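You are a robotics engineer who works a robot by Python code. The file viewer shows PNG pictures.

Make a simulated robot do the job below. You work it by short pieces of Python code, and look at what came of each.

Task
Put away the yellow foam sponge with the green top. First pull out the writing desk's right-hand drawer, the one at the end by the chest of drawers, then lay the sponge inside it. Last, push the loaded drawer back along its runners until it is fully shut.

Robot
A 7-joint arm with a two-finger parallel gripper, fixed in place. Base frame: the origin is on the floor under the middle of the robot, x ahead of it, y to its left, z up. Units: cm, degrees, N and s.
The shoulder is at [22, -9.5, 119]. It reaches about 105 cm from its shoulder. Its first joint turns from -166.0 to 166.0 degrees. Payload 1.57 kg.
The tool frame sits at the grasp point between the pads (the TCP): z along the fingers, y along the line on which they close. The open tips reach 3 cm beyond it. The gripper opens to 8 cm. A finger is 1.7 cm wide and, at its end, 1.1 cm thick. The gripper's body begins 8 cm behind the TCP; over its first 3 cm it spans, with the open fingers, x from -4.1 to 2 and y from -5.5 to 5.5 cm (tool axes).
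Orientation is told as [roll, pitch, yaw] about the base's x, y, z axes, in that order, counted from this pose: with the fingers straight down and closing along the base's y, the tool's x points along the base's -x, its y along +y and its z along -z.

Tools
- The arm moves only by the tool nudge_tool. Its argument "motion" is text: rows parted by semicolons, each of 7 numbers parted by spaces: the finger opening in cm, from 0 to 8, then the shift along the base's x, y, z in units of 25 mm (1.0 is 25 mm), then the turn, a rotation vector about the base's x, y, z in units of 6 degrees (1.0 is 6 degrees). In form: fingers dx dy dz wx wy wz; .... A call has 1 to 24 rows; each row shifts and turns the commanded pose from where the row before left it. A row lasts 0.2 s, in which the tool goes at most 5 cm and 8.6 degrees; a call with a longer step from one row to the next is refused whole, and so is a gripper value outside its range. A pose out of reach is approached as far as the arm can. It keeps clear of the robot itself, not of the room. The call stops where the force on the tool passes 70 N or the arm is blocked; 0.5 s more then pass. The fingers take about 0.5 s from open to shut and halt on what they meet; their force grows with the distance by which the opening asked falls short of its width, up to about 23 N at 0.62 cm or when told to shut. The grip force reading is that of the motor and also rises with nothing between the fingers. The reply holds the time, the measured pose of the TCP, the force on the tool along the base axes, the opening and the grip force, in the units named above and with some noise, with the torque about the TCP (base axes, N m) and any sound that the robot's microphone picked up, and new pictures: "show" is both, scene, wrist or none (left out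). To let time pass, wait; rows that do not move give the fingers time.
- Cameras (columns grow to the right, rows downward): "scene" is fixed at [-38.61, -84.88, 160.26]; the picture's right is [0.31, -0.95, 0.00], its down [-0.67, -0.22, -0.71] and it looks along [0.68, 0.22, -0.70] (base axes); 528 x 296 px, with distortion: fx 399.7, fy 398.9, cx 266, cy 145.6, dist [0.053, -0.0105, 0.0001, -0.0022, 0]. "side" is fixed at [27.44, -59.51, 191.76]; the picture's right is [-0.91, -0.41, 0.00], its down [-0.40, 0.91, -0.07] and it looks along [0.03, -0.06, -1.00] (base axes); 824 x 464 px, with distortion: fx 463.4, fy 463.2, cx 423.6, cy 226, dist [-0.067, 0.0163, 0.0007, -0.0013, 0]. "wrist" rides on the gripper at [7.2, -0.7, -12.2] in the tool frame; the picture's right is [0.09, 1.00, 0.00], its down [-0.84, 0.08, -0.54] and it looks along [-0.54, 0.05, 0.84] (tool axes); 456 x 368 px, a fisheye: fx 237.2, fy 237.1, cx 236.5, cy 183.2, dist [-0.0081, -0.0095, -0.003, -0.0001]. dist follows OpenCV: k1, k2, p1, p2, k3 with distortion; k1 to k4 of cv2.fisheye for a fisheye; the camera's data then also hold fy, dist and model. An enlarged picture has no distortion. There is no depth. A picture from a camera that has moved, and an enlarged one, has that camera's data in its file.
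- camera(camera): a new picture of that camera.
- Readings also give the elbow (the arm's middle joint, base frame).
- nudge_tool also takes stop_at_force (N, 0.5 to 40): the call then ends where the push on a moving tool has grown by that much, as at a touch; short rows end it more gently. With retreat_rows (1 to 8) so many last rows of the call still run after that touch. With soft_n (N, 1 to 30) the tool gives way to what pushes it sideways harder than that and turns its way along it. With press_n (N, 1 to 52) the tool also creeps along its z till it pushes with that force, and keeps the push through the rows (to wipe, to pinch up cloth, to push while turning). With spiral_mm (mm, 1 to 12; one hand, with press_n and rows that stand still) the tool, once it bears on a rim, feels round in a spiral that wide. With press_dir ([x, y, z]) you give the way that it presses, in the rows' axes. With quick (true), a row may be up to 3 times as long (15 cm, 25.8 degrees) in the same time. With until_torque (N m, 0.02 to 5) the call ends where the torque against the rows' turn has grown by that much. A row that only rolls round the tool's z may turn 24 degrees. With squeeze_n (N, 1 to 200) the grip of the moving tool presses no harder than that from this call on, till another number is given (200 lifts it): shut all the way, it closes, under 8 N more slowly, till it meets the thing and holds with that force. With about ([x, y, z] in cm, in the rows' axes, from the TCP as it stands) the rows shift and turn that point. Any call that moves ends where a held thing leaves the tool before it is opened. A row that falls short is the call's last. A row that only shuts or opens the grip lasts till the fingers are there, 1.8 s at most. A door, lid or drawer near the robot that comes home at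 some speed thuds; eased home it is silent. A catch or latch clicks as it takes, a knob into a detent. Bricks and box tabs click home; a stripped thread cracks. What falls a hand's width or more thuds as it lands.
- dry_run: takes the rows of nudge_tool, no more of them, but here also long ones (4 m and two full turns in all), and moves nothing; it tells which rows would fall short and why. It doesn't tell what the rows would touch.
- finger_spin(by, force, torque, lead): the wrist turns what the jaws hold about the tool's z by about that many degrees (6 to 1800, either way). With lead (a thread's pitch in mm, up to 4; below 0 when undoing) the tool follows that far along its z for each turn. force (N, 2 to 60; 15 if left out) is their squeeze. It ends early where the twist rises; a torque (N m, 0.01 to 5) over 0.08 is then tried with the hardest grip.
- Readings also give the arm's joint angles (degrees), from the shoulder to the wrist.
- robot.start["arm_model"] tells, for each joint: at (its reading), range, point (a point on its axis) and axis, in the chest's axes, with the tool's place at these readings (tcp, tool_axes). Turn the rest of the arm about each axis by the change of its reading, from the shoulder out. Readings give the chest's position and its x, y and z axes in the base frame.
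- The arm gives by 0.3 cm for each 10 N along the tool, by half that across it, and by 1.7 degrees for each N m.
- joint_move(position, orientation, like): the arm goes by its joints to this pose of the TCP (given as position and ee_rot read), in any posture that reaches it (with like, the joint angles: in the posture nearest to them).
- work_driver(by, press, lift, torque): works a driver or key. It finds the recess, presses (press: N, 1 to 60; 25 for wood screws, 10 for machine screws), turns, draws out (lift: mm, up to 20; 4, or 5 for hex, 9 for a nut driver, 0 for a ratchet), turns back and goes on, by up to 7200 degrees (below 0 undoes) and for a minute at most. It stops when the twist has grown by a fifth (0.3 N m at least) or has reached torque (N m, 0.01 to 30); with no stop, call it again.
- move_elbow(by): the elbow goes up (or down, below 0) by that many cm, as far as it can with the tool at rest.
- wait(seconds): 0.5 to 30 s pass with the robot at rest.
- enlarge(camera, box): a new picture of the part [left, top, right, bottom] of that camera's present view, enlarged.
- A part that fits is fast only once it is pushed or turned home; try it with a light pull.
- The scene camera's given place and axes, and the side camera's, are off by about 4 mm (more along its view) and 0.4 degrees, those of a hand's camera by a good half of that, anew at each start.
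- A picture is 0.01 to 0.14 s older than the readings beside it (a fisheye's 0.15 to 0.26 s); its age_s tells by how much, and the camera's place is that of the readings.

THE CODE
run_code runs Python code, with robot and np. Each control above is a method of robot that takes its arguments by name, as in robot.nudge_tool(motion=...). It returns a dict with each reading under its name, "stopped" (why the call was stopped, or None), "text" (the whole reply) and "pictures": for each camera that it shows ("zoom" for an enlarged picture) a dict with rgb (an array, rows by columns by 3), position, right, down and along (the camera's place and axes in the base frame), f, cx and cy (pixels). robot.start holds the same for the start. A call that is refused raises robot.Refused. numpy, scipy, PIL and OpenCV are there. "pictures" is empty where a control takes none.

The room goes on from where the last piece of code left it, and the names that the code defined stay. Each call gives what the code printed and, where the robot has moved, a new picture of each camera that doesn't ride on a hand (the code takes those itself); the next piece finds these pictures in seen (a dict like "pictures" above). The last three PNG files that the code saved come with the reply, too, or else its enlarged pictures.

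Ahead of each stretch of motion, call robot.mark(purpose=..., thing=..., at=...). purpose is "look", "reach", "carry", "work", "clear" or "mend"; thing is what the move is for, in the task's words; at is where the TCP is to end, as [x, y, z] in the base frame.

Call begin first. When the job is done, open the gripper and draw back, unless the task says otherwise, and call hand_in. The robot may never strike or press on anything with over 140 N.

Request:
begin()

```text
The code runs in /workdir/runs/start0.
t: 0.0
position: [42.5, -46.36, 100.68]
ee_rot: [0.0, 0.0, -0.1]
wrist_force: [0.8, -0.3, 0.0]
wrist_torque: [0.0, -0.03, 0.0]
width: 8.01
gripper_force: 0.0
joint angles: [60.0, 25.3, -1.0, 130.1, -6.2, 28.5, -69.1]
elbow: [32.97, -28.91, 156.56]
chest position: [22.14, -0.09, 119.09]
chest axes: [[1.0, 0.0, -0.0008], [0.0, 1.0, 0.0014], [0.0008, -0.0014, 1.0]]
at 0 s; pictures: scene, side
```

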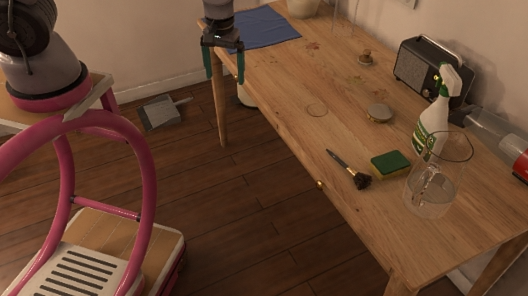

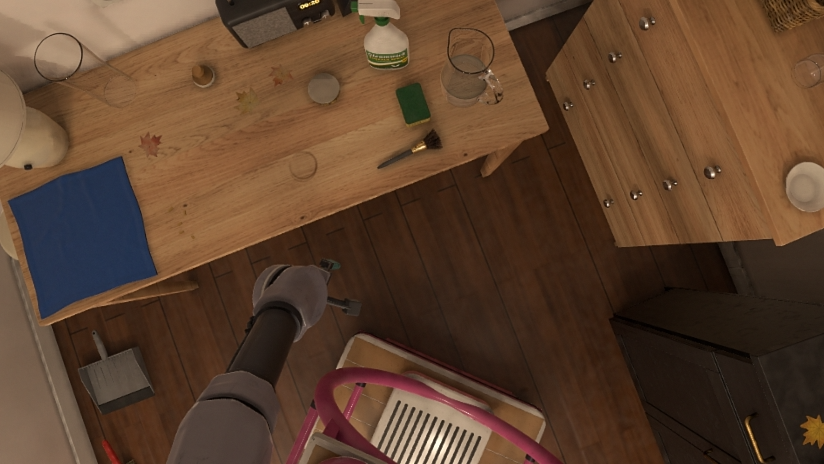

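```python
from PIL import Image
import cv2
print(robot.start.keys())
for k,v in robot.start['pictures'].items():
    print(k,{a:(b if a!='rgb' else b.shape) for a,b in v.items()})
print(robot.start['arm_model'])
r=robot.camera(camera='wrist')
print({a:(b if a!='rgb' else b.shape) for a,b in r['pictures']['wrist'].items()})
W0=r['pictures']['wrist']
Image.fromarray(W0['rgb']).resize((912,736),Image.LANCZOS).save('w.png')
Image.fromarray(robot.start['pictures']['scene']['rgb']).resize((1584,888),Image.LANCZOS).save('s.png')
Image.fromarray(robot.start['pictures']['side']['rgb']).resize((1648,928),Image.LANCZOS).save('d.png')
```

```text
dict_keys(['stopped', 'text', 't', 'position', 'ee_rot', 'wrist_force', 'wrist_torque', 'width', 'gripper_force', 'joint angles', 'elbow', 'chest position', 'chest axes', 'pictures', 'arm_model'])
scene {'position': array([-38.61, -84.88, 160.26]), 'right': array([ 0.3088, -0.9511,  0.    ]), 'down': array([-0.6671, -0.2166, -0.7127]), 'along': array([ 0.6779,  0.2201, -0.7014]), 'f': 399.7, 'cx': 266.0, 'cy': 145.6, 'fy': 398.9, 'dist': array([ 0.053 , -0.0105,  0.0001, -0.0022,  0.    ]), 'model': 'radial', 'age_s': 0.04, 'rgb': (296, 528, 3)}
wrist {'position': array([ 35.32, -47.04, 112.8 ]), 'right': array([-0.0905,  0.9959,  0.0017]), 'down': array([0.8376, 0.0752, 0.5411]), 'along': array([ 0.5388,  0.0504, -0.841 ]), 'f': 237.2, 'cx': 236.5, 'cy': 183.2, 'fy': 237.1, 'dist': array([-0.0081, -0.0095, -0.003 , -0.0001]), 'model': 'fisheye', 'age_s': 0.25, 'rgb': (368, 456, 3)}
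side {'position': array([ 27.44, -59.51, 191.76]), 'right': array([-0.9142, -0.4052,  0.    ]), 'down': array([-0.4043,  0.9123, -0.0657]), 'along': array([ 0.0266, -0.0601, -0.9978]), 'f': 463.4, 'cx': 423.6, 'cy': 226.0, 'fy': 463.2, 'dist': array([-0.067 ,  0.0163,  0.0007, -0.0013,  0.    ]), 'model': 'radial', 'age_s': 0.025, 'rgb': (464, 824, 3)}
{'at': [59.97, 25.27, -1.01, 130.06, -6.23, 28.54, -69.06], 'range': [[-164.0, 164.0], [-84.0, 118.0], [-147.0, 147.0], [2.0, 147.0], [-164.0, 164.0], [-164.0, 164.0], [-172.0, 172.0]], 'point': [[-0.08, -9.36, -14.92], [-0.09, -9.34, 0.08], [2.68, -14.14, 11.88], [10.94, -28.56, 37.68], [15.18, -36.32, 28.18], [20.36, -46.0, 4.39], [20.37, -46.02, -2.61]], 'axis': [[0.0008, -0.0014, -1.0], [0.8658, 0.5005, 0.0], [0.213, -0.3684, 0.905], [0.8736, 0.4865, -0.0076], [0.1978, -0.3693, -0.908], [0.8092, 0.3085, -0.5], [0.0009, -0.0019, -1.0]], 'slides': [False, False, False, False, False, False, False], 'tcp': [20.39, -46.04, -18.11], 'tool_axes': [[-1.0, 0.0001, -0.0009], [0.0001, 1.0, -0.0019], [0.0009, -0.0019, -1.0]]}
{'position': array([ 35.32, -47.04, 112.8 ]), 'right': array([-0.0905,  0.9959,  0.0017]), 'down': array([0.8376, 0.0752, 0.5411]), 'along': array([ 0.5388,  0.0504, -0.841 ]), 'f': 237.2, 'cx': 236.5, 'cy': 183.2, 'fy': 237.1, 'dist': array([-0.0081, -0.0095, -0.003 , -0.0001]), 'model': 'fisheye', 'age_s': 0.25, 'rgb': (368, 456, 3)}
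at 0 s; pictures: w.png, s.png, d.png
```

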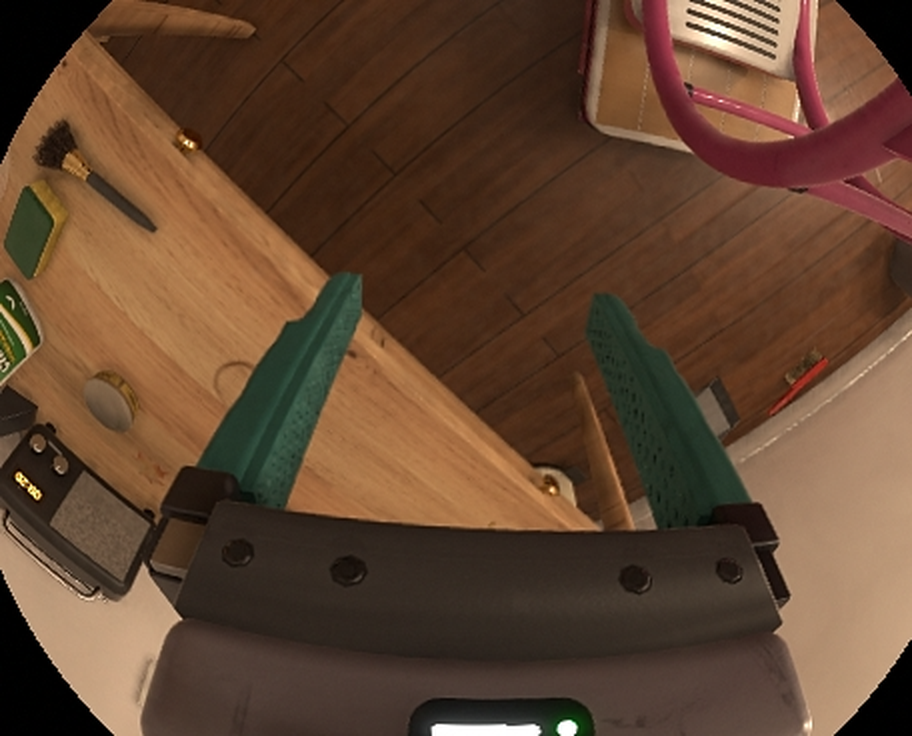

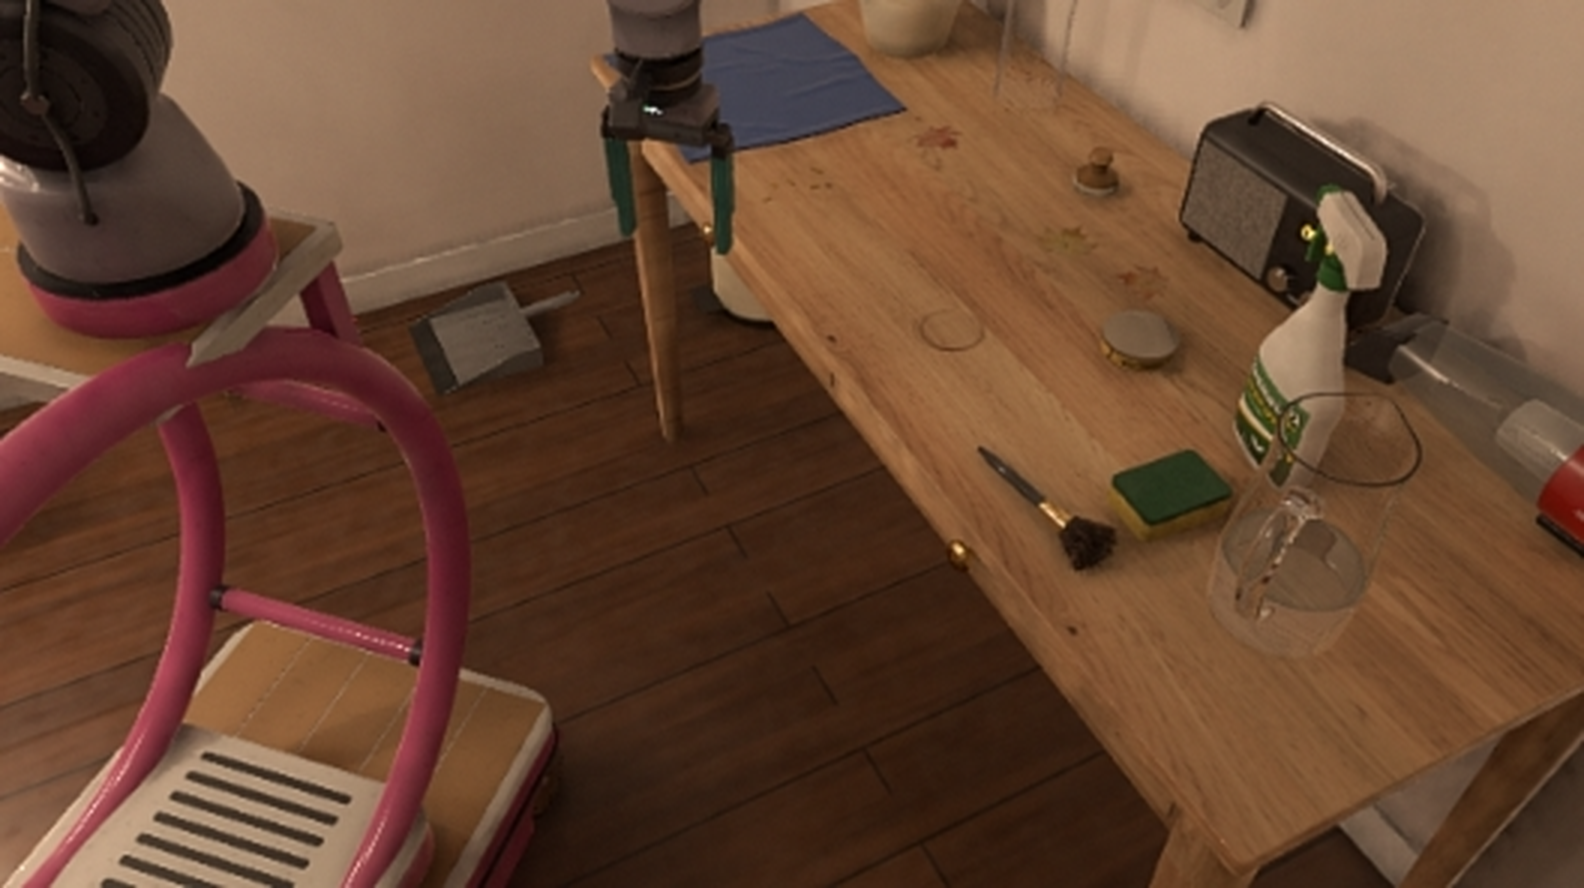

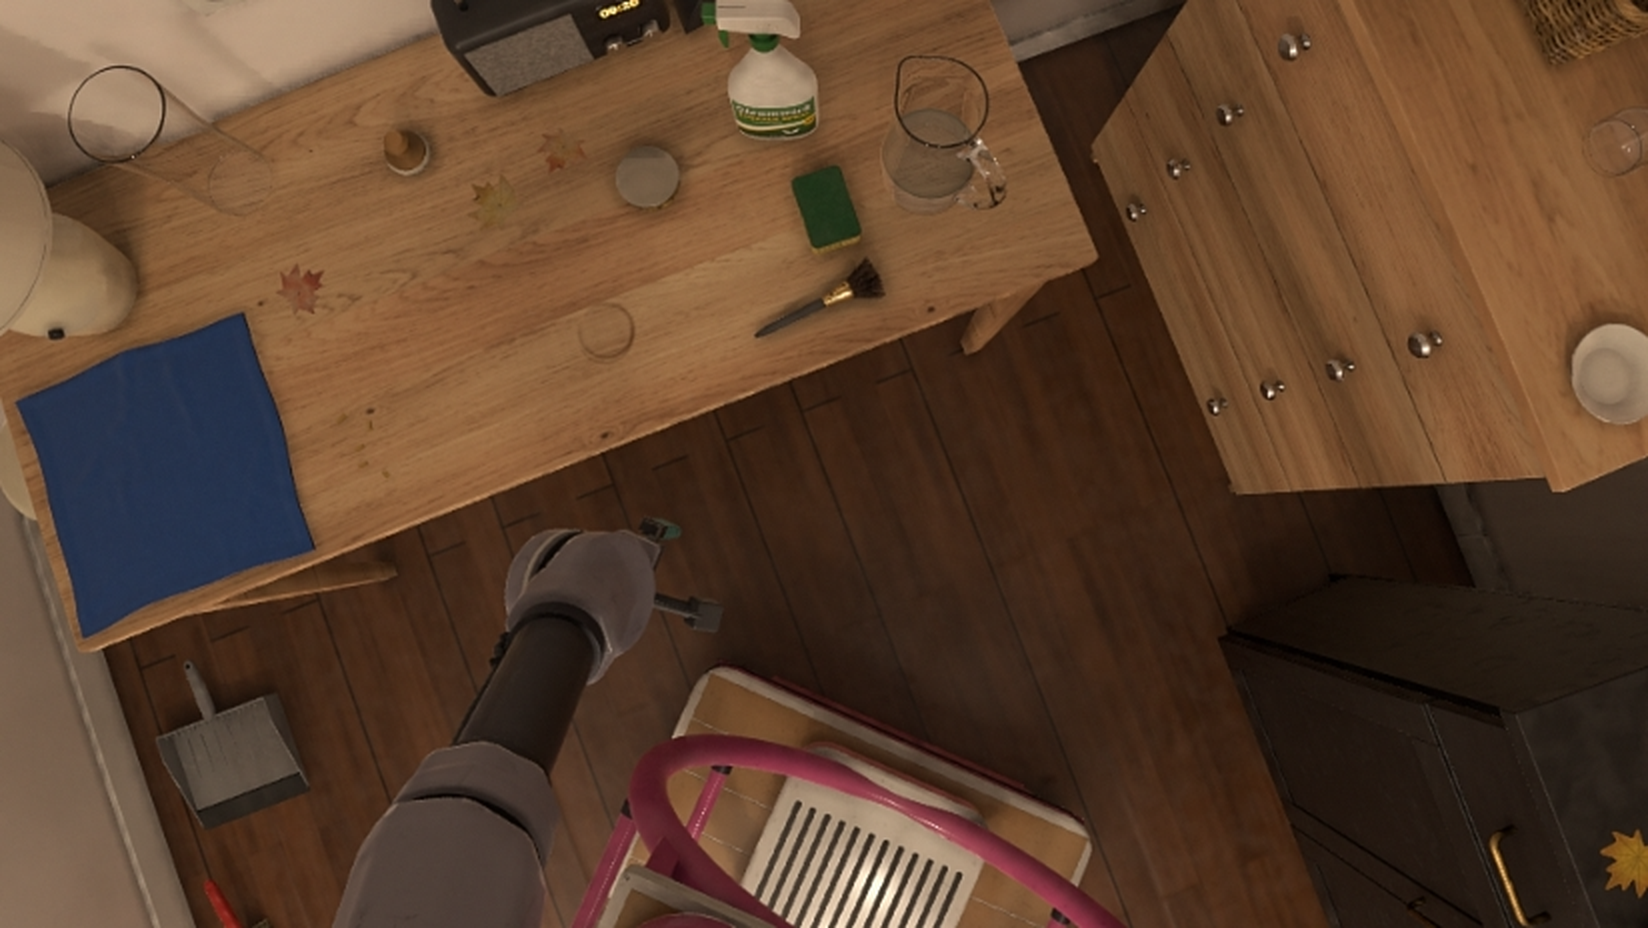

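```python
def ray(p,u,v):
    f=p['f']; fy=p.get('fy',f)
    K=np.array([[f,0,p['cx']],[0,fy,p['cy']],[0,0,1.]])
    pt=np.array([[[u,v]]],float)
    if p.get('model')=='fisheye':
        x,y=cv2.fisheye.undistortPoints(pt,K,np.array(p['dist'],float))[0,0]
    elif p.get('dist') is not None:
        x,y=cv2.undistortPoints(pt,K,np.array(p['dist'],float))[0,0]
    else:
        x,y=(u-p['cx'])/f,(v-p['cy'])/fy
    d=x*np.array(p['right'])+y*np.array(p['down'])+np.array(p['along'])
    return np.array(p['position'],float),d/np.linalg.norm(d)
def proj(p,X):
    X=np.atleast_2d(np.array(X,float))
    R=np.array([p['right'],p['down'],p['along']])
    c=(X-p['position'])@R.T
    f=p['f']; fy=p.get('fy',f)
    K=np.array([[f,0,p['cx']],[0,fy,p['cy']],[0,0,1.]])
    if p.get('model')=='fisheye':
        o,_=cv2.fisheye.projectPoints(c.reshape(-1,1,3),np.zeros(3),np.zeros(3),K,np.array(p['dist'],float))
    else:
        d=p.get('dist'); d=np.zeros(5) if d is None else np.array(d,float)
        o,_=cv2.projectPoints(c.reshape(-1,1,3),np.zeros(3),np.zeros(3),K,d)
    return o.reshape(-1,2)
def onz(p,u,v,z):
    o,d=ray(p,u,v); return o+d*(z-o[2])/d[2]
def tri(*rs):
    A=np.zeros((3,3));b=np.zeros(3)
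    for o,d in rs:
        M=np.eye(3)-np.outer(d,d);A+=M;b+=M@o
    X=np.linalg.solve(A,b)
    return X,[round(float(np.linalg.norm(np.cross(X-o,d))),2) for o,d in rs]
S0=robot.start['pictures']['scene'];D0=robot.start['pictures']['side']
np.set_printoptions(precision=2,suppress=True)
print('knob',tri(ray(S0,958/3-.33,553/3-.33),ray(W0,187/2-.25,140/2-.25)))
print('knob2',tri(ray(S0,708/3-.33,232/3-.33),ray(W0,550/2-.25,487/2-.25)))
def zoom(cam,box,name):
    r=robot.enlarge(camera=cam,box=box);z=r['pictures']['zoom']
    Image.fromarray(z['rgb']).save(name);print(name,z['rgb'].shape,{a:b for a,b in z.items() if a!='rgb'});return z
Z1=zoom('scene',[300,130,440,220],'z1.png')
Z2=zoom('side',[360,60,520,180],'z2.png')
Z3=zoom('wrist',[0,30,140,160],'z3.png')
```

```text
knob (array([ 39.1 , -76.04,  68.6 ]), [0.22, 0.22])
knob2 (array([ 83.47, -32.17,  67.92]), [0.47, 0.47])
z1.png (296, 528, 3) {'position': array([-38.61, -84.88, 160.26]), 'right': array([ 0.31, -0.95,  0.  ]), 'down': array([-0.67, -0.22, -0.71]), 'along': array([ 0.68,  0.22, -0.7 ]), 'f': 1314.8, 'cx': -76.2, 'cy': 51.3, 'age_s': 0.04}
z2.png (460, 824, 3) {'position': array([ 27.44, -59.51, 191.76]), 'right': array([-0.91, -0.41,  0.  ]), 'down': array([-0.4 ,  0.91, -0.07]), 'along': array([ 0.03, -0.06, -1.  ]), 'f': 1745.9, 'cx': 348.7, 'cy': 633.5, 'age_s': 0.025}
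z3.png (456, 456, 3) {'position': array([ 35.32, -47.04, 112.8 ]), 'right': array([-0.09,  1.  ,  0.  ]), 'down': array([0.84, 0.08, 0.54]), 'along': array([ 0.54,  0.05, -0.84]), 'f': 223.5, 'cx': 479.1, 'cy': 479.1, 'age_s': 0.25}
at 0 s; pictures: z1.png, z2.png, z3.png
```

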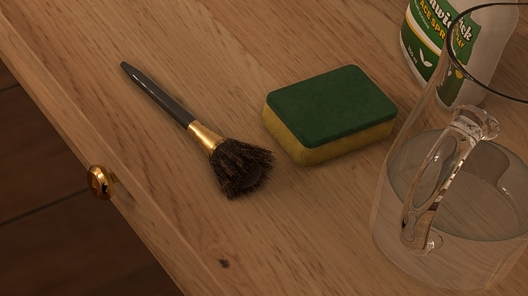

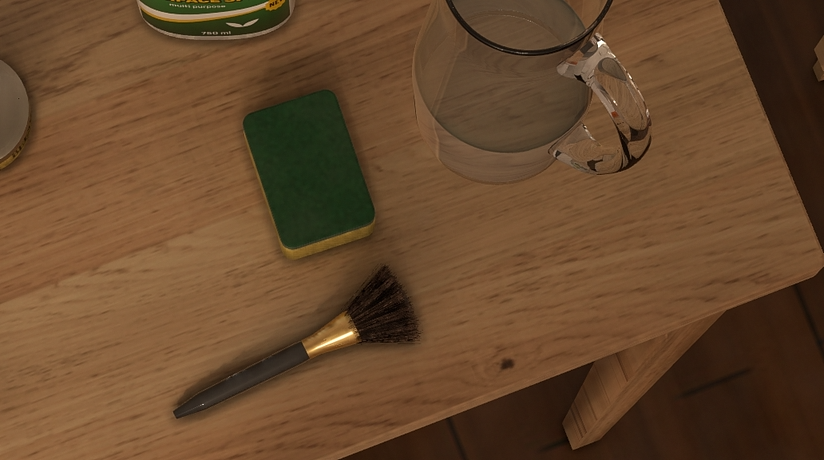

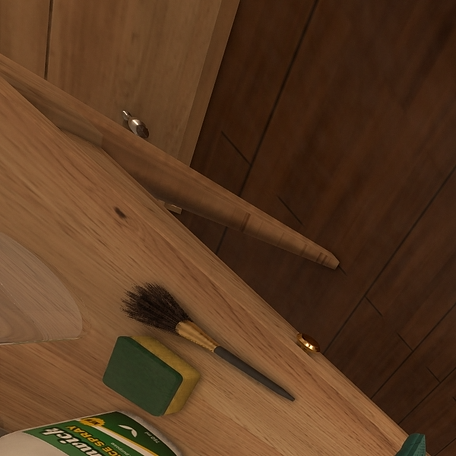

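```python
print('knot',tri(ray(Z1,223,263),ray(Z2,507,364),ray(Z3,120,212)),tri(ray(Z1,223,263),ray(Z2,507,364)))
print('brush tip',tri(ray(Z1,123,64),ray(Z2,175,414),ray(Z3,293,398)))
print('knob',tri(ray(Z1,99,182),ray(Z3,307,342)))
# sponge top corners
for a,b,c in [((264,95),(287,252),(185,376)),((354,62),(242,115),(161,420)),((401,110),(333,87),(101,381)),((308,151),(377,221),(120,333))]:
    print('sp',tri(ray(Z1,*a),ray(Z2,*b),ray(Z3,*c)),tri(ray(Z1,*a),ray(Z2,*b)))
Z4=zoom('scene',[295,165,345,205],'z1.png')
Z5=zoom('wrist',[70,45,120,95],'z2.png')
Z6=zoom('scene',[340,190,528,296],'z3.png')
```

```text
knot (array([ 27.8 , -87.79,  75.69]), [0.33, 0.49, 0.36]) (array([ 28.23, -87.88,  74.98]), [0.27, 0.27])
brush tip (array([ 46.83, -75.71,  75.82]), [0.39, 0.56, 0.46])
knob (array([ 39.04, -76.2 ,  68.17]), [0.19, 0.19])
sp (array([ 44.29, -88.22,  78.19]), [0.49, 0.42, 0.36]) (array([ 44.57, -88.26,  78.08]), [0.41, 0.41])
sp (array([ 50.91, -95.36,  78.35]), [0.27, 0.33, 0.07]) (array([ 51.04, -95.38,  78.15]), [0.29, 0.29])
sp (array([ 45.84, -99.52,  78.71]), [0.35, 0.5, 0.31]) (array([ 46.27, -99.62,  78.21]), [0.35, 0.35])
sp (array([ 39.46, -92.62,  78.32]), [0.37, 0.63, 0.36]) (array([ 40.02, -92.72,  77.31]), [0.32, 0.32])
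z1.png (296, 528, 3) {'position': array([-38.61, -84.88, 160.26]), 'right': array([ 0.31, -0.95,  0.  ]), 'down': array([-0.67, -0.22, -0.71]), 'along': array([ 0.68,  0.22, -0.7 ]), 'f': 2956.4, 'cx': -135.4, 'cy': -143.6, 'age_s': 0.04}
z2.png (456, 456, 3) {'position': array([ 35.32, -47.04, 112.8 ]), 'right': array([-0.09,  1.  ,  0.  ]), 'down': array([0.84, 0.08, 0.54]), 'along': array([ 0.54,  0.05, -0.84]), 'f': 995.8, 'cx': 1021.3, 'cy': 865.9, 'age_s': 0.25}
z3.png (296, 528, 3) {'position': array([-38.61, -84.88, 160.26]), 'right': array([ 0.31, -0.95,  0.  ]), 'down': array([-0.67, -0.22, -0.71]), 'along': array([ 0.68,  0.22, -0.7 ]), 'f': 1118.7, 'cx': -199.9, 'cy': -122.3, 'age_s': 0.04}
at 0 s; pictures: z1.png, z2.png, z3.png
```

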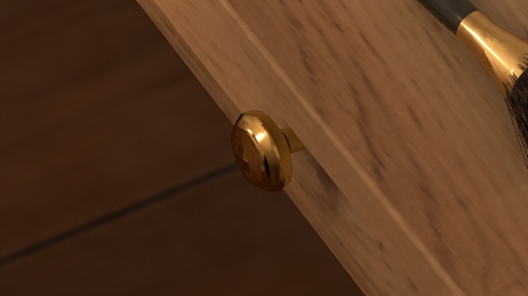

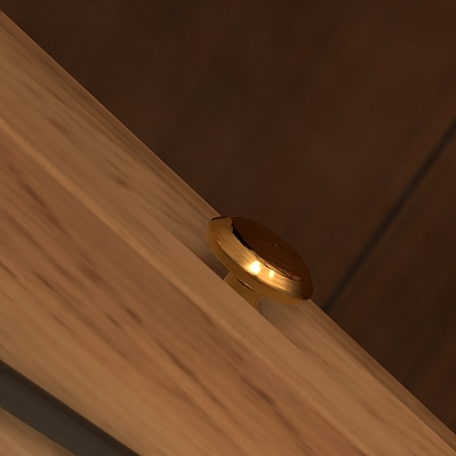

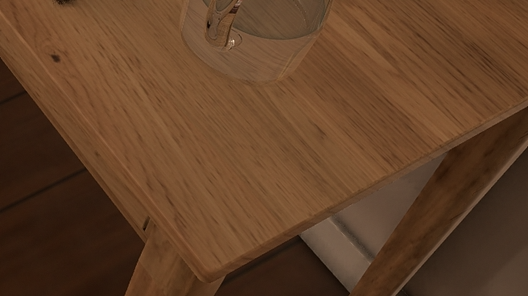

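```python
print('knob',tri(ray(Z4,261,151),ray(Z5,260,260)))
K=np.array([39.07,-76.1,68.4])
def ang(p,a,b,X):
    o,d1=ray(p,*a);_,d2=ray(p,*b);return np.linalg.norm(d1-d2)*np.linalg.norm(X-o)
print('dia',ang(Z5,(209,219),(312,297),K),ang(Z4,(246,111),(279,191),K))
E=[onz(D0,u/2-.25,v/2-.25,74.5) for u,v in [(85,652),(400,528),(603,452),(905,337),(1096,262),(1017,62)]]
for e in E:print(e)
for e in [onz(Z2,342,459,74.5),onz(Z2,589,365,74.5),onz(Z2,812,278,74.5)]:print(e)
d=E[4]-E[0];print(np.degrees(np.arctan2(d[1],d[0])))
print('pitcher rim',tri(ray(D0,941/2,103/2),ray(S0,1350/3,440/3)))
print('pitcher base',onz(D0,926/2,175/2,75.3),onz(S0,1283/3,600/3,75.3))
print('spray base',onz(D0,772/2,120/2,75.3),onz(S0,1275/3,455/3,75.3))
print('platform corner',tri(ray(D0,718/2,668/2),ray(S0,548/3,705/3),), tri(ray(D0,718/2,668/2),ray(S0,245/3,625/3)),tri(ray(D0,718/2,668/2),ray(W0,590/2,125/2)))
print('bar',tri(ray(D0,722/2,768/2),ray(S0,217/3,598/3)),tri(ray(D0,722/2,768/2),ray(S0,417/3,655/3)))
Z7=zoom('side',[260,300,580,464],'z1.png')
Z8=zoom('scene',[0,50,260,296],'z2.png')
Z9=zoom('side',[340,0,540,130],'z3.png')
```

```text
knob (array([ 39.24, -76.26,  67.89]), [0.22, 0.22])
dia 3.5309566625862017 3.4468581282499464
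[110.69  -2.66  74.5 ]
[ 78.97 -34.55  74.5 ]
[ 59.06 -54.02  74.5 ]
[ 29.86 -83.11  74.5 ]
[  11.15 -102.28   74.5 ]
[  31.05 -123.1    74.5 ]
[ 35.78 -77.22  74.5 ]
[ 23.04 -89.92  74.5 ]
[  11.52 -101.6    74.5 ]
-134.97424393074633
pitcher rim (array([  36.07, -104.22,   95.8 ]), [0.36, 0.36])
pitcher base [  35.77 -103.53   75.3 ] [  37.18 -105.27   75.3 ]
spray base [  57.04 -102.2    75.3 ] [  55.64 -103.9    75.3 ]
platform corner (array([ 37.78, -23.94,  18.84]), [0.32, 0.32]) (array([ 23.45, -22.89,  64.49]), [15.33, 15.33]) (array([ 38.16, -22.04,  11.34]), [0.07, 0.07])
bar (array([ 22.53, -12.05,  59.81]), [9.71, 9.71]) (array([ 29.45, -13.19,  37.17]), [0.47, 0.47])
z1.png (460, 824, 3) {'position': array([ 27.44, -59.51, 191.76]), 'right': array([-0.91, -0.41,  0.  ]), 'down': array([-0.4 ,  0.91, -0.07]), 'along': array([ 0.03, -0.06, -1.  ]), 'f': 1165.2, 'cx': 420.4, 'cy': -169.9, 'age_s': 0.025}
z2.png (296, 528, 3) {'position': array([-38.61, -84.88, 160.26]), 'right': array([ 0.31, -0.95,  0.  ]), 'down': array([-0.67, -0.22, -0.71]), 'along': array([ 0.68,  0.22, -0.7 ]), 'f': 483.0, 'cx': 325.8, 'cy': 115.3, 'age_s': 0.04}
z3.png (460, 824, 3) {'position': array([ 27.44, -59.51, 191.76]), 'right': array([-0.91, -0.41,  0.  ]), 'down': array([-0.4 ,  0.91, -0.07]), 'along': array([ 0.03, -0.06, -1.  ]), 'f': 1583.2, 'cx': 353.7, 'cy': 789.0, 'age_s': 0.025}
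at 0 s; pictures: z1.png, z2.png, z3.png
```

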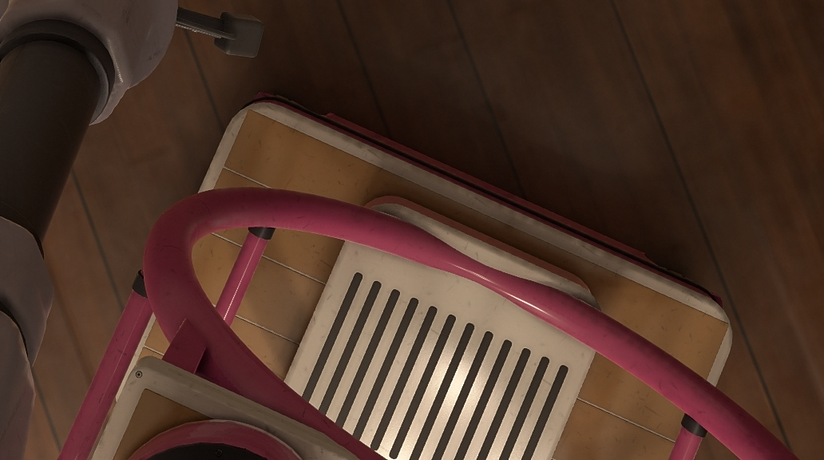

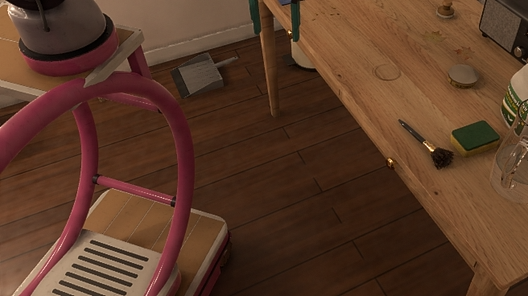

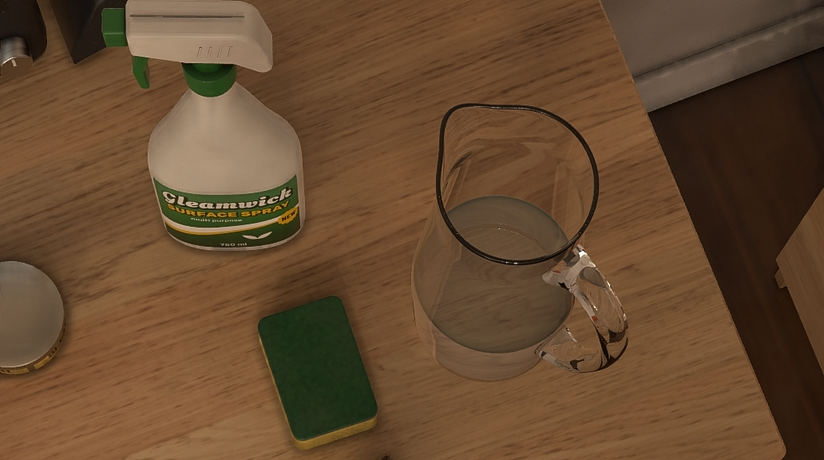

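```python
from scipy.spatial.transform import Rotation as Rot, Slerp
from scipy.interpolate import CubicSpline, PchipInterpolator
R0=np.diag([-1.,1,-1])
def Rof(e): return Rot.from_euler('xyz',e,degrees=True).as_matrix()@R0
def eul(R): return Rot.from_matrix(R@R0.T).as_euler('xyz',degrees=True)
U=np.array([1,1,0])/2**.5; N=np.array([1,-1,0])/2**.5; Zv=np.array([0,0,1.])
def dk(X): X=np.array(X);return np.array([X@U,X@N,X[2]])
def bs(u,n,z): return u*U+n*N+z*Zv
def Rt(dip,yaw=0):
    z=N*np.cos(np.radians(dip))-Zv*np.sin(np.radians(dip));y=U
    return Rot.from_euler('z',yaw,degrees=True).as_matrix()@np.column_stack([np.cross(y,z),y,z])
def rows_from(P,Rs,W):
    out=[]
    for i in range(1,len(P)):
        d=(P[i]-P[i-1])/2.5; w=np.degrees(Rot.from_matrix(Rs[i]@Rs[i-1].T).as_rotvec())/6
        out.append('%.2f '%W[i]+' '.join('%.4f'%a for a in list(d)+list(w)))
    return out
def ease(n):
    t=np.linspace(0,1,n+1);return 0.35*t+0.65*(3*t*t-2*t**3)
def bez(C,s):
    C=[np.array(c,float) for c in C]
    while len(C)>1: C=[a*(1-s)+b*s for a,b in zip(C[:-1],C[1:])]
    return C[0]
def path(C,Ra,Rb,w0,w1,n,rs=(0,1)):
    s=ease(n);sl=Slerp([0,1],Rot.from_matrix([Ra,Rb]))
    P=[bez(C,a) for a in s]
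    Rs=[sl(np.clip((a-rs[0])/(rs[1]-rs[0]),0,1)).as_matrix() for a in s]
    W=[w0+(w1-w0)*a for a in s]
    return P,Rs,W
def chk(rows):
    a=np.array([[float(x) for x in r.split()] for r in rows])
    return len(rows),np.linalg.norm(a[:,1:4],axis=1).max()*2.5,np.linalg.norm(a[:,4:],axis=1).max()*6
K=np.array([39.15,-76.2,68.1]);print(dk(K))
Rk=Rt(30);print(eul(Rk))
G=K-1.8*Rk[:,2]; PRE=G-7*Rk[:,2]
p0=np.array(robot.start['position']);Ra=Rof(robot.start['ee_rot'])
P,Rs,W=path([p0,PRE-6*Rk[:,2]+4*Zv,PRE],Ra,Rk,6,6,14)
rows1=rows_from(P,Rs,W);print(chk(rows1),PRE,G)
print(robot.dry_run(motion=';'.join(rows1))['text'])
SP=np.array([45.3,-93.95,78.8])
Pl=[PRE,G,G-21*N,G-25*N+3*Zv,G-15*N+20*Zv,SP+8*Zv-3*N,SP,SP+8*Zv-3*N,bs(-28,72,86),bs(-28,72,68.5)]
Rl=[Rk,Rk,Rk,Rk,Rt(50),Rt(70),Rt(70),Rt(70),Rt(70),Rt(70)]
print(robot.dry_run(motion=';'.join(rows1+rows_from(Pl,Rl,[6]*10)))['text'])
```

```text
[-26.2   81.56  68.1 ]
[ -0. -60. -45.]
(14, np.float64(4.28244297247494), np.float64(6.936968548292546)) [ 33.76 -70.81  72.5 ] [ 38.05 -75.1   69.  ]
every row is in reach
would fall short: row 20 (row 20: the arm is stretched; short by 1.1 cm and 0.0 degrees; another posture of the arm reaches the last pose)
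at 0 s; pictures: scene, side
```

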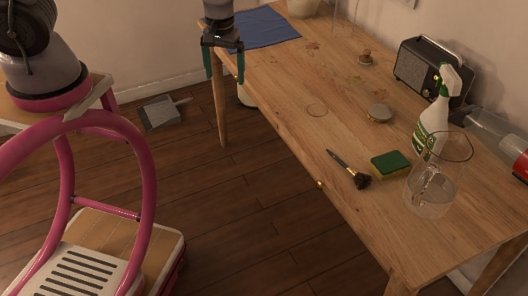

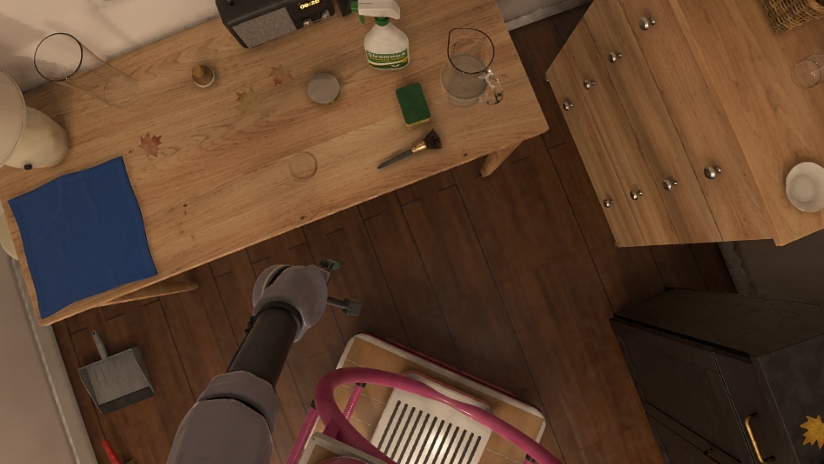

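```python
for dip in (65,60,55,50):
    Rr=Rt(dip,-2.5)
    SP=np.array([45.3,-93.95,76.3])-2.6*Rr[:,2]
    Pl=[PRE,G,G-21*N,G-25*N+3*Zv,G-15*N+20*Zv,SP+8*Zv-3*N,SP,SP+8*Zv-3*N,bs(-28,72,86),bs(-28,72,68.)]
    Rl=[Rk,Rk,Rk,Rk,Rt(50),Rr,Rr,Rr,Rr,Rr]
    print(dip,SP,robot.dry_run(motion=';'.join(rows1+rows_from(Pl,Rl,[6]*10)))['text'])
```

```text
65 [ 44.56 -93.14  78.66] every row is in reach
60 [ 44.42 -92.99  78.55] every row is in reach
55 [ 44.29 -92.85  78.43] every row is in reach
50 [ 44.17 -92.72  78.29] every row is in reach
at 0 s; pictures: scene, side
```

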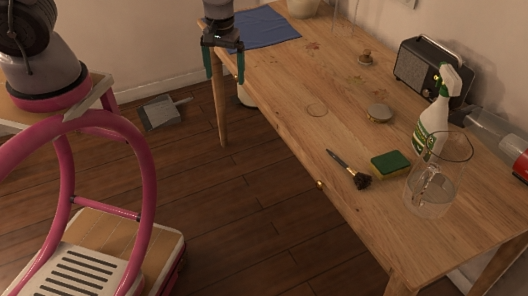

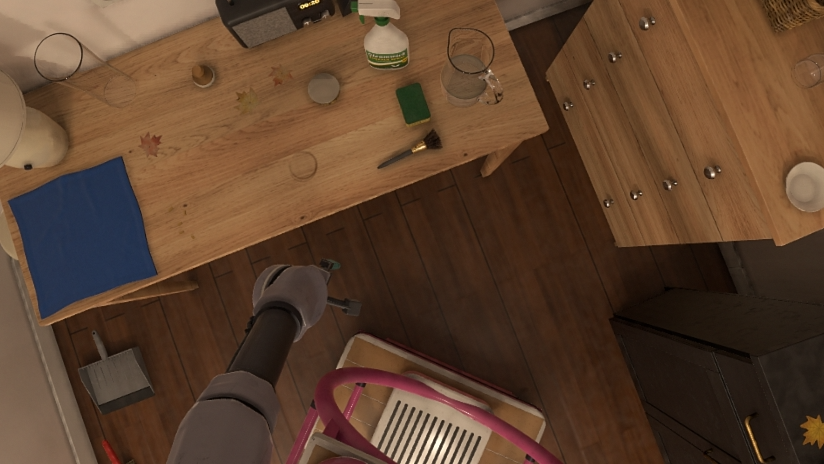

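```python
robot.mark(purpose='reach',thing="knob of the writing desk's right-hand drawer",at=[float(a) for a in G])
r=robot.nudge_tool(motion=';'.join(rows1),show='wrist');print(r['text'])
cmdP=PRE.copy();cmdR=Rk.copy()
def wpic(name='w.png'):
    w=robot.camera(camera='wrist')['pictures']['wrist']
    Image.fromarray(w['rgb']).resize((912,736),Image.LANCZOS).save(name);return w
W1=wpic()
c=proj(W1,K)[0];print(c)
Za=zoom('wrist',[int(c[0]-50),int(c[1]-40),int(c[0]+50),int(c[1]+60)],'z1.png')
```

```text
t: 4.0
position: [33.64, -70.69, 72.66]
ee_rot: [0.0, -60.1, -45.2]
wrist_force: [-0.2, 0.0, 0.4]
wrist_torque: [-0.02, 0.0, -0.02]
width: 5.98
gripper_force: 0.0
joint angles: [140.0, 106.1, 54.6, 100.5, -16.2, -17.6, -81.7]
elbow: [-7.36, -38.49, 104.39]
joints allow a turn about the tool's z of: [310.0, -270.0]
chest position: [22.1, -0.13, 119.09]
chest axes: [[1.0, 0.0, -0.0004], [0.0, 1.0, 0.0017], [0.0004, -0.0017, 1.0]]
[236.9  125.45]
z1.png (456, 456, 3) {'position': array([ 23.11, -61.13,  72.48]), 'right': array([ 0.67,  0.74, -0.08]), 'down': array([0.02, 0.09, 1.  ]), 'along': array([ 0.74, -0.67,  0.05]), 'f': 999.4, 'cx': 230.3, 'cy': 448.0, 'age_s': 0.253}
at 4 s; pictures: scene, side, w.png, z1.png
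```

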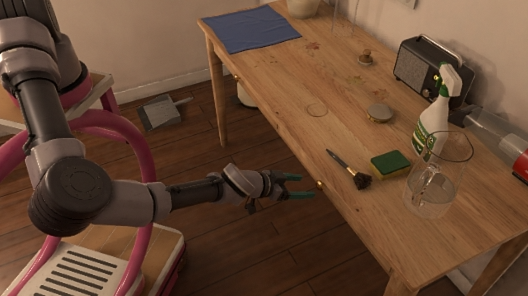

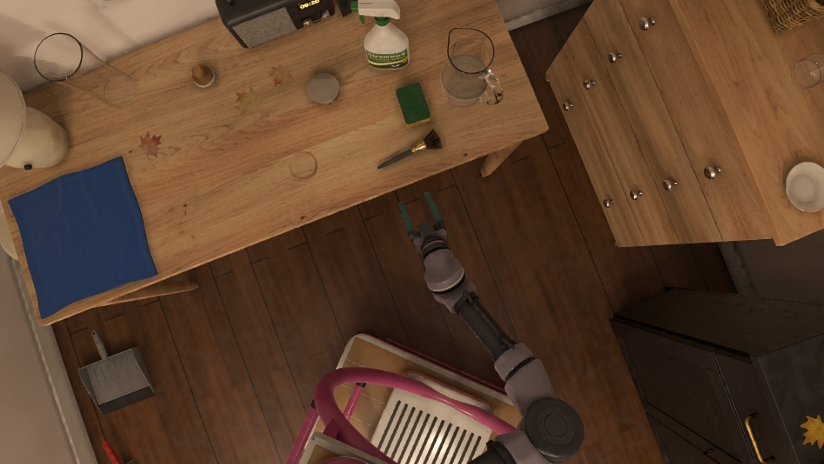

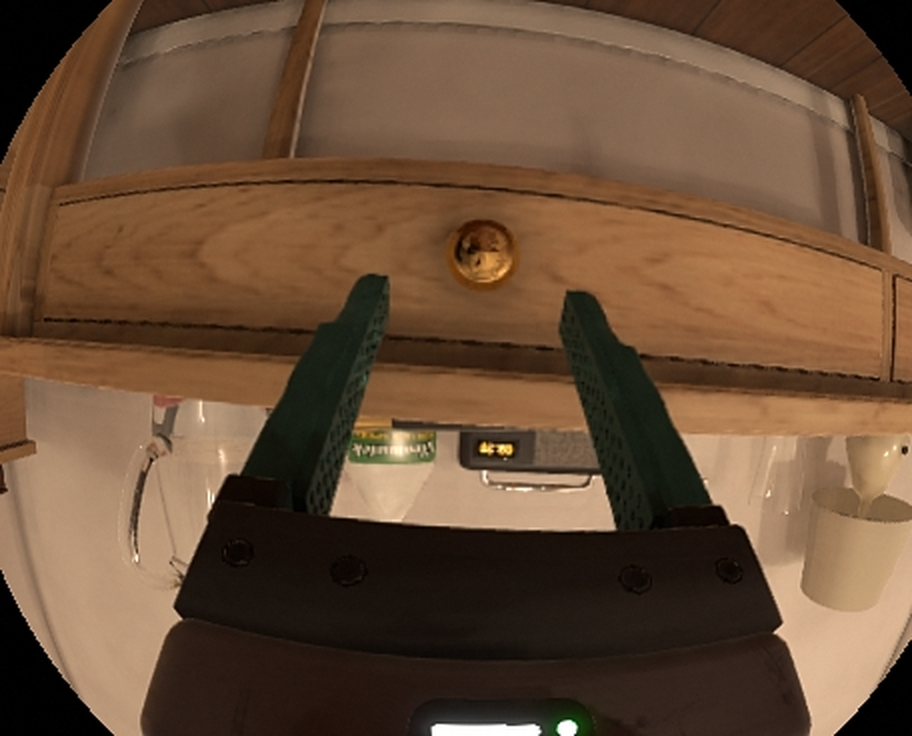

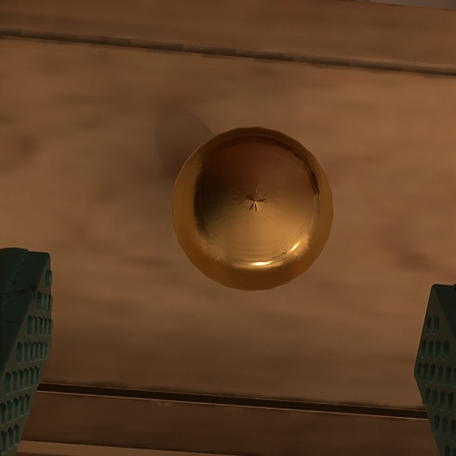

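```python
X,e=tri(ray(Z4,261,151),ray(Z5,260,260),ray(Za,252.5,209));print(X,dk(X),e)
X,e=tri(ray(Z5,260,260),ray(Za,252.5,209));print(X,dk(X),e)
X,e=tri(ray(Z4,261,151),ray(Za,252.5,209));print(X,dk(X),e)
def onn(p,u,v,n):
    o,d=ray(p,u,v);return o+d*(n-o@N)/(d@N)
print('at n',dk(onn(Za,252.5,209,81.6)),dk(onn(Za,172,205,81.6)),dk(onn(Za,333,213,81.6)))
for u,v in [(58,204),(42,319),(883,268),(878,378),(480,189),(470,343),(480,165)]:
    print('front',dk(onn(W1,u/2-.25,v/2-.25,84)))
for u,v in [(470,368),(468,421)]: print('top',dk(onn(W1,u/2-.25,v/2-.25,80.)))
Rm=Rof(r['ee_rot']);pm=np.array(r['position'])
for y in(-3,3):
    print([proj(Za,pm+Rm@np.array([x,y,z]))[0] for x,z in [(0,3),(0.85,3),(-0.85,3),(0,0)]])
Zb=zoom('scene',[270,160,340,210],'z1.png')
Zc=zoom('side',[380,165,470,245],'z2.png')
for Zx in (Zb,Zc):
    print([proj(Zx,pm+Rm@np.array([0,y,3]))[0] for y in (-3,3)])
```

```text
[ 39.29 -76.09  68.13] [-26.02  81.58  68.13] [0.32, 0.26, 0.31]
[ 39.09 -75.64  68.39] [-25.84  81.13  68.39] [0.09, 0.09]
[ 39.6  -76.26  68.05] [-25.92  81.93  68.05] [0.25, 0.25]
at n [-25.74  81.6   68.26] [-27.49  81.6   68.32] [-23.97  81.6   68.19]
front [-56.42  84.    64.2 ]
front [-56.49  84.    72.55]
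front [ 4.98 84.   63.69]
front [ 4.62 84.   72.15]
front [-26.09  84.    64.13]
front [-25.97  84.    72.41]
front [-26.2   84.    62.73]
top [-26.04  80.    73.49]
top [-25.94  80.    75.81]
[array([ 51.58, 307.61]), array([ 51.35, 259.48]), array([ 51.8 , 353.16]), array([ 20.14, 397.61])]
[array([408.32, 337.05]), array([418.01, 290.65]), array([399.14, 381.  ]), array([440.23, 430.26])]
z1.png (296, 528, 3) {'position': array([-38.61, -84.88, 160.26]), 'right': array([ 0.31, -0.95,  0.  ]), 'down': array([-0.67, -0.22, -0.71]), 'along': array([ 0.68,  0.22, -0.7 ]), 'f': 2364.2, 'cx': 33.4, 'cy': -85.2, 'age_s': 0.043}
z2.png (460, 824, 3) {'position': array([ 27.44, -59.51, 191.76]), 'right': array([-0.91, -0.41,  0.  ]), 'down': array([-0.4 ,  0.91, -0.07]), 'along': array([ 0.03, -0.06, -1.  ]), 'f': 2657.2, 'cx': 403.5, 'cy': 350.9, 'age_s': 0.028}
[array([293.5 , 191.41]), array([230.51, 106.74])]
[array([419.64, 169.76]), array([296.82, 216.36])]
at 4 s; pictures: z1.png, z2.png
```

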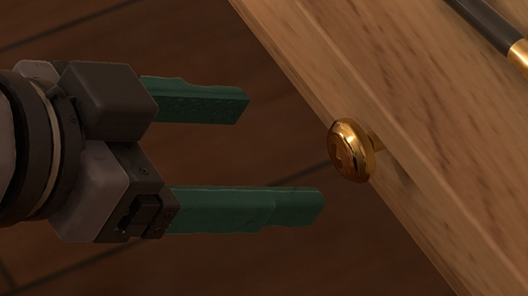

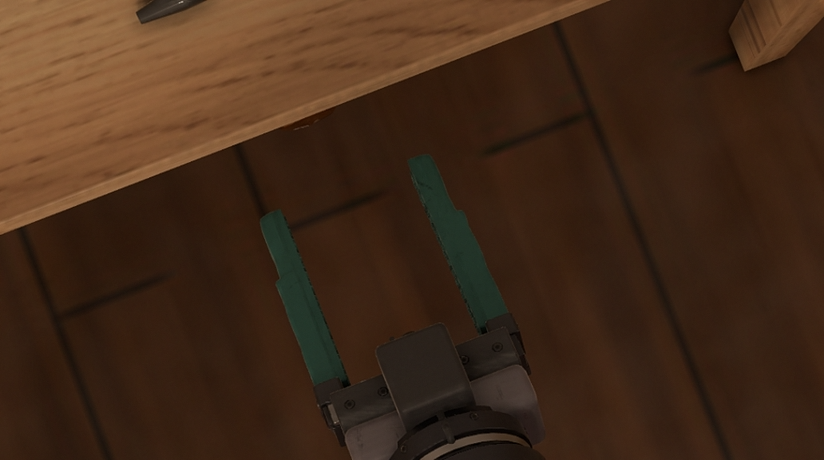

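```python
def edge(pa,a,pb,b):
    # line along U seen by two cameras -> (n,z)
    A=[];B=[]
    for p,q in((pa,a),(pb,b)):
        o,d=ray(p,*q);o=dk(o)[1:];d=dk(d)[1:];m=np.array([-d[1],d[0]]);A.append(m);B.append(m@o)
    return np.linalg.solve(A,B)
e1=edge(Z4,(240,113),W1,(240,82));e2=edge(Z5,(213,209),W1,(240,82));print('apron bottom',e1,e2)
K=bs(-25.85,81.2,68.35)
G=K-1.7*Rk[:,2]
assert min(e1[0],e2[0])>83.0
def go(C,Rb,w0,w1,n,rs=(0,1),extra=[],**kw):
    global cmdP,cmdR,r
    P,Rs,W=path([cmdP]+C,cmdR,Rb,w0,w1,n,rs)
    rows=rows_from(P,Rs,W)+extra;print(chk(rows))
    r=robot.nudge_tool(motion=';'.join(rows),**kw);print(r['text']);print('desk coords',dk(r['position']),'force',dk(r['wrist_force']))
    if r['stopped']: cmdP=np.array(r['position']);cmdR=Rof(r['ee_rot'])
    else: cmdP=P[-1];cmdR=Rb
    return r
robot.mark(purpose='reach',thing="knob of the writing desk's right-hand drawer",at=[float(a) for a in G])
go([G],Rk,6,6,6)
W2=wpic()
Zb=zoom('scene',[285,160,345,210],'z1.png')
```

```text
apron bottom [85.3  62.17] [83.82 62.76]
(6, np.float64(1.4325628476614907), np.float64(0.0))
t: 5.7
position: [37.99, -74.49, 69.29]
ee_rot: [0.1, -60.1, -45.2]
wrist_force: [0.4, 0.9, 0.5]
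wrist_torque: [-0.03, 0.0, 0.0]
width: 5.98
gripper_force: 0.0
joint angles: [132.2, 110.8, 57.4, 90.0, -17.8, -15.5, -80.7]
elbow: [-2.2, -41.15, 101.45]
joints allow a turn about the tool's z of: [300.0, -270.0]
chest position: [22.1, -0.14, 119.09]
chest axes: [[1.0, 0.0, -0.0005], [0.0, 1.0, 0.0018], [0.0005, -0.0018, 1.0]]
desk coords [-25.81  79.54  69.29] force [ 0.92 -0.35  0.5 ]
z1.png (296, 528, 3) {'position': array([-38.61, -84.88, 160.26]), 'right': array([ 0.31, -0.95,  0.  ]), 'down': array([-0.67, -0.22, -0.71]), 'along': array([ 0.68,  0.22, -0.7 ]), 'f': 2364.2, 'cx': -25.7, 'cy': -85.2, 'age_s': 0.048}
at 6 s; pictures: scene, side, w.png, z1.png
```

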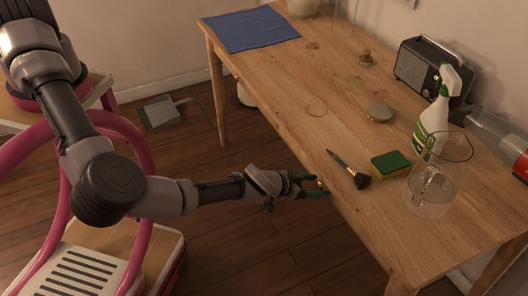

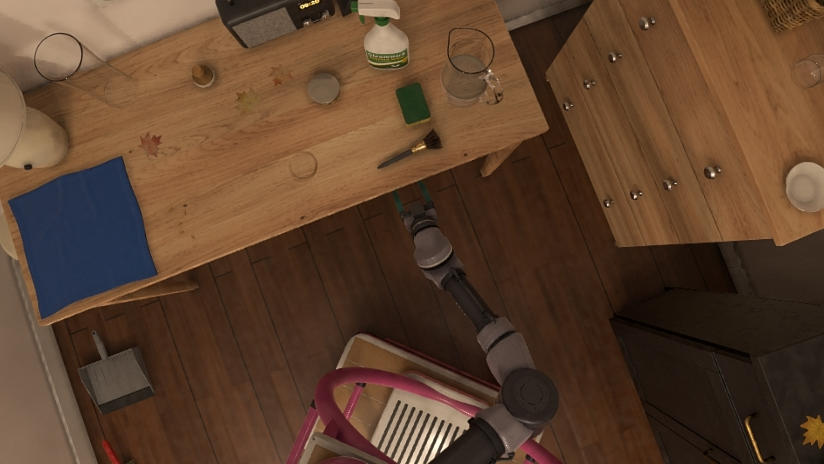

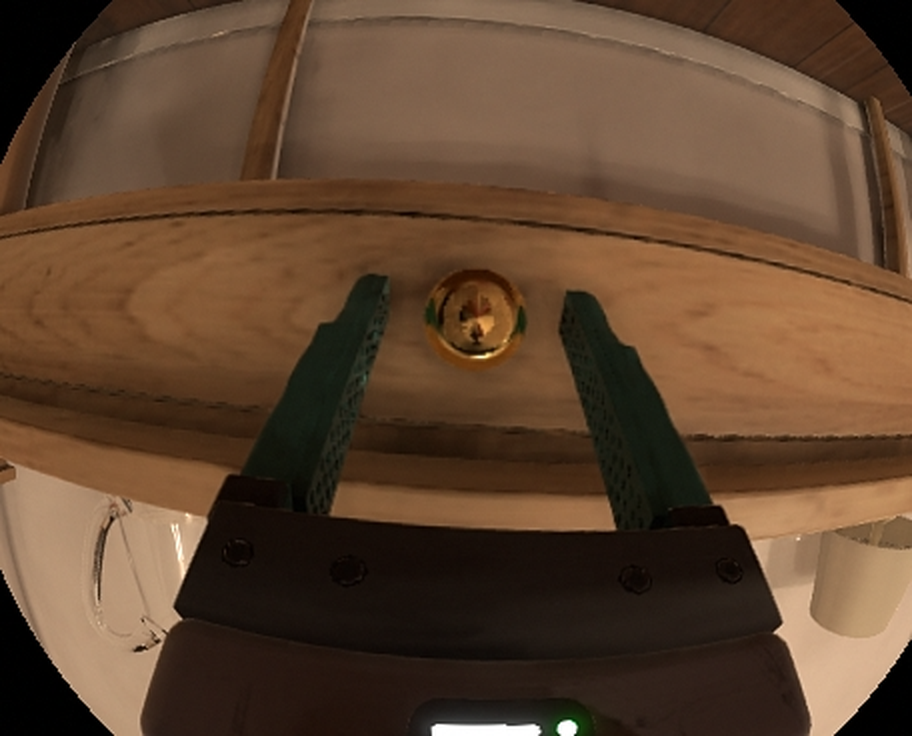

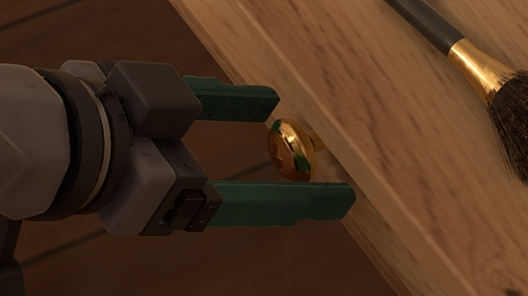

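```python
Zshut=zoom('wrist',[0,60,456,300],'z2.png')
r=robot.nudge_tool(motion='0 0 0 0 0 0 0');print(r['text']);print(dk(r['position']),dk(r['wrist_force']))
Pshut=np.array(r['position'])
W3=wpic()
```

```text
z2.png (456, 456, 3) {'position': array([ 27.43, -64.91,  69.08]), 'right': array([ 0.67,  0.74, -0.08]), 'down': array([0.02, 0.09, 1.  ]), 'along': array([ 0.74, -0.67,  0.05]), 'f': 106.3, 'cx': 227.8, 'cy': 227.8, 'age_s': 0.224}
t: 6.7
position: [37.97, -74.51, 69.27]
ee_rot: [0.0, -59.9, -45.2]
wrist_force: [-0.2, -1.3, 1.3]
mean force: [-0.4, -0.9, 0.17]
wrist_torque: [-0.13, 0.04, 0.02]
width: 3.44
gripper_force: 23.1
joint angles: [132.1, 110.7, 57.3, 90.0, -17.7, -15.6, -80.6]
elbow: [-2.18, -41.46, 101.63]
joints allow a turn about the tool's z of: [300.0, -270.0]
chest position: [22.02, -0.32, 119.02]
chest axes: [[1.0, 0.0, -0.0004], [0.0, 1.0, 0.0018], [0.0004, -0.0018, 1.0]]
[-25.84  79.54  69.27] [-1.06  0.78  1.3 ]
at 7 s; pictures: scene, side, z2.png, w.png
```

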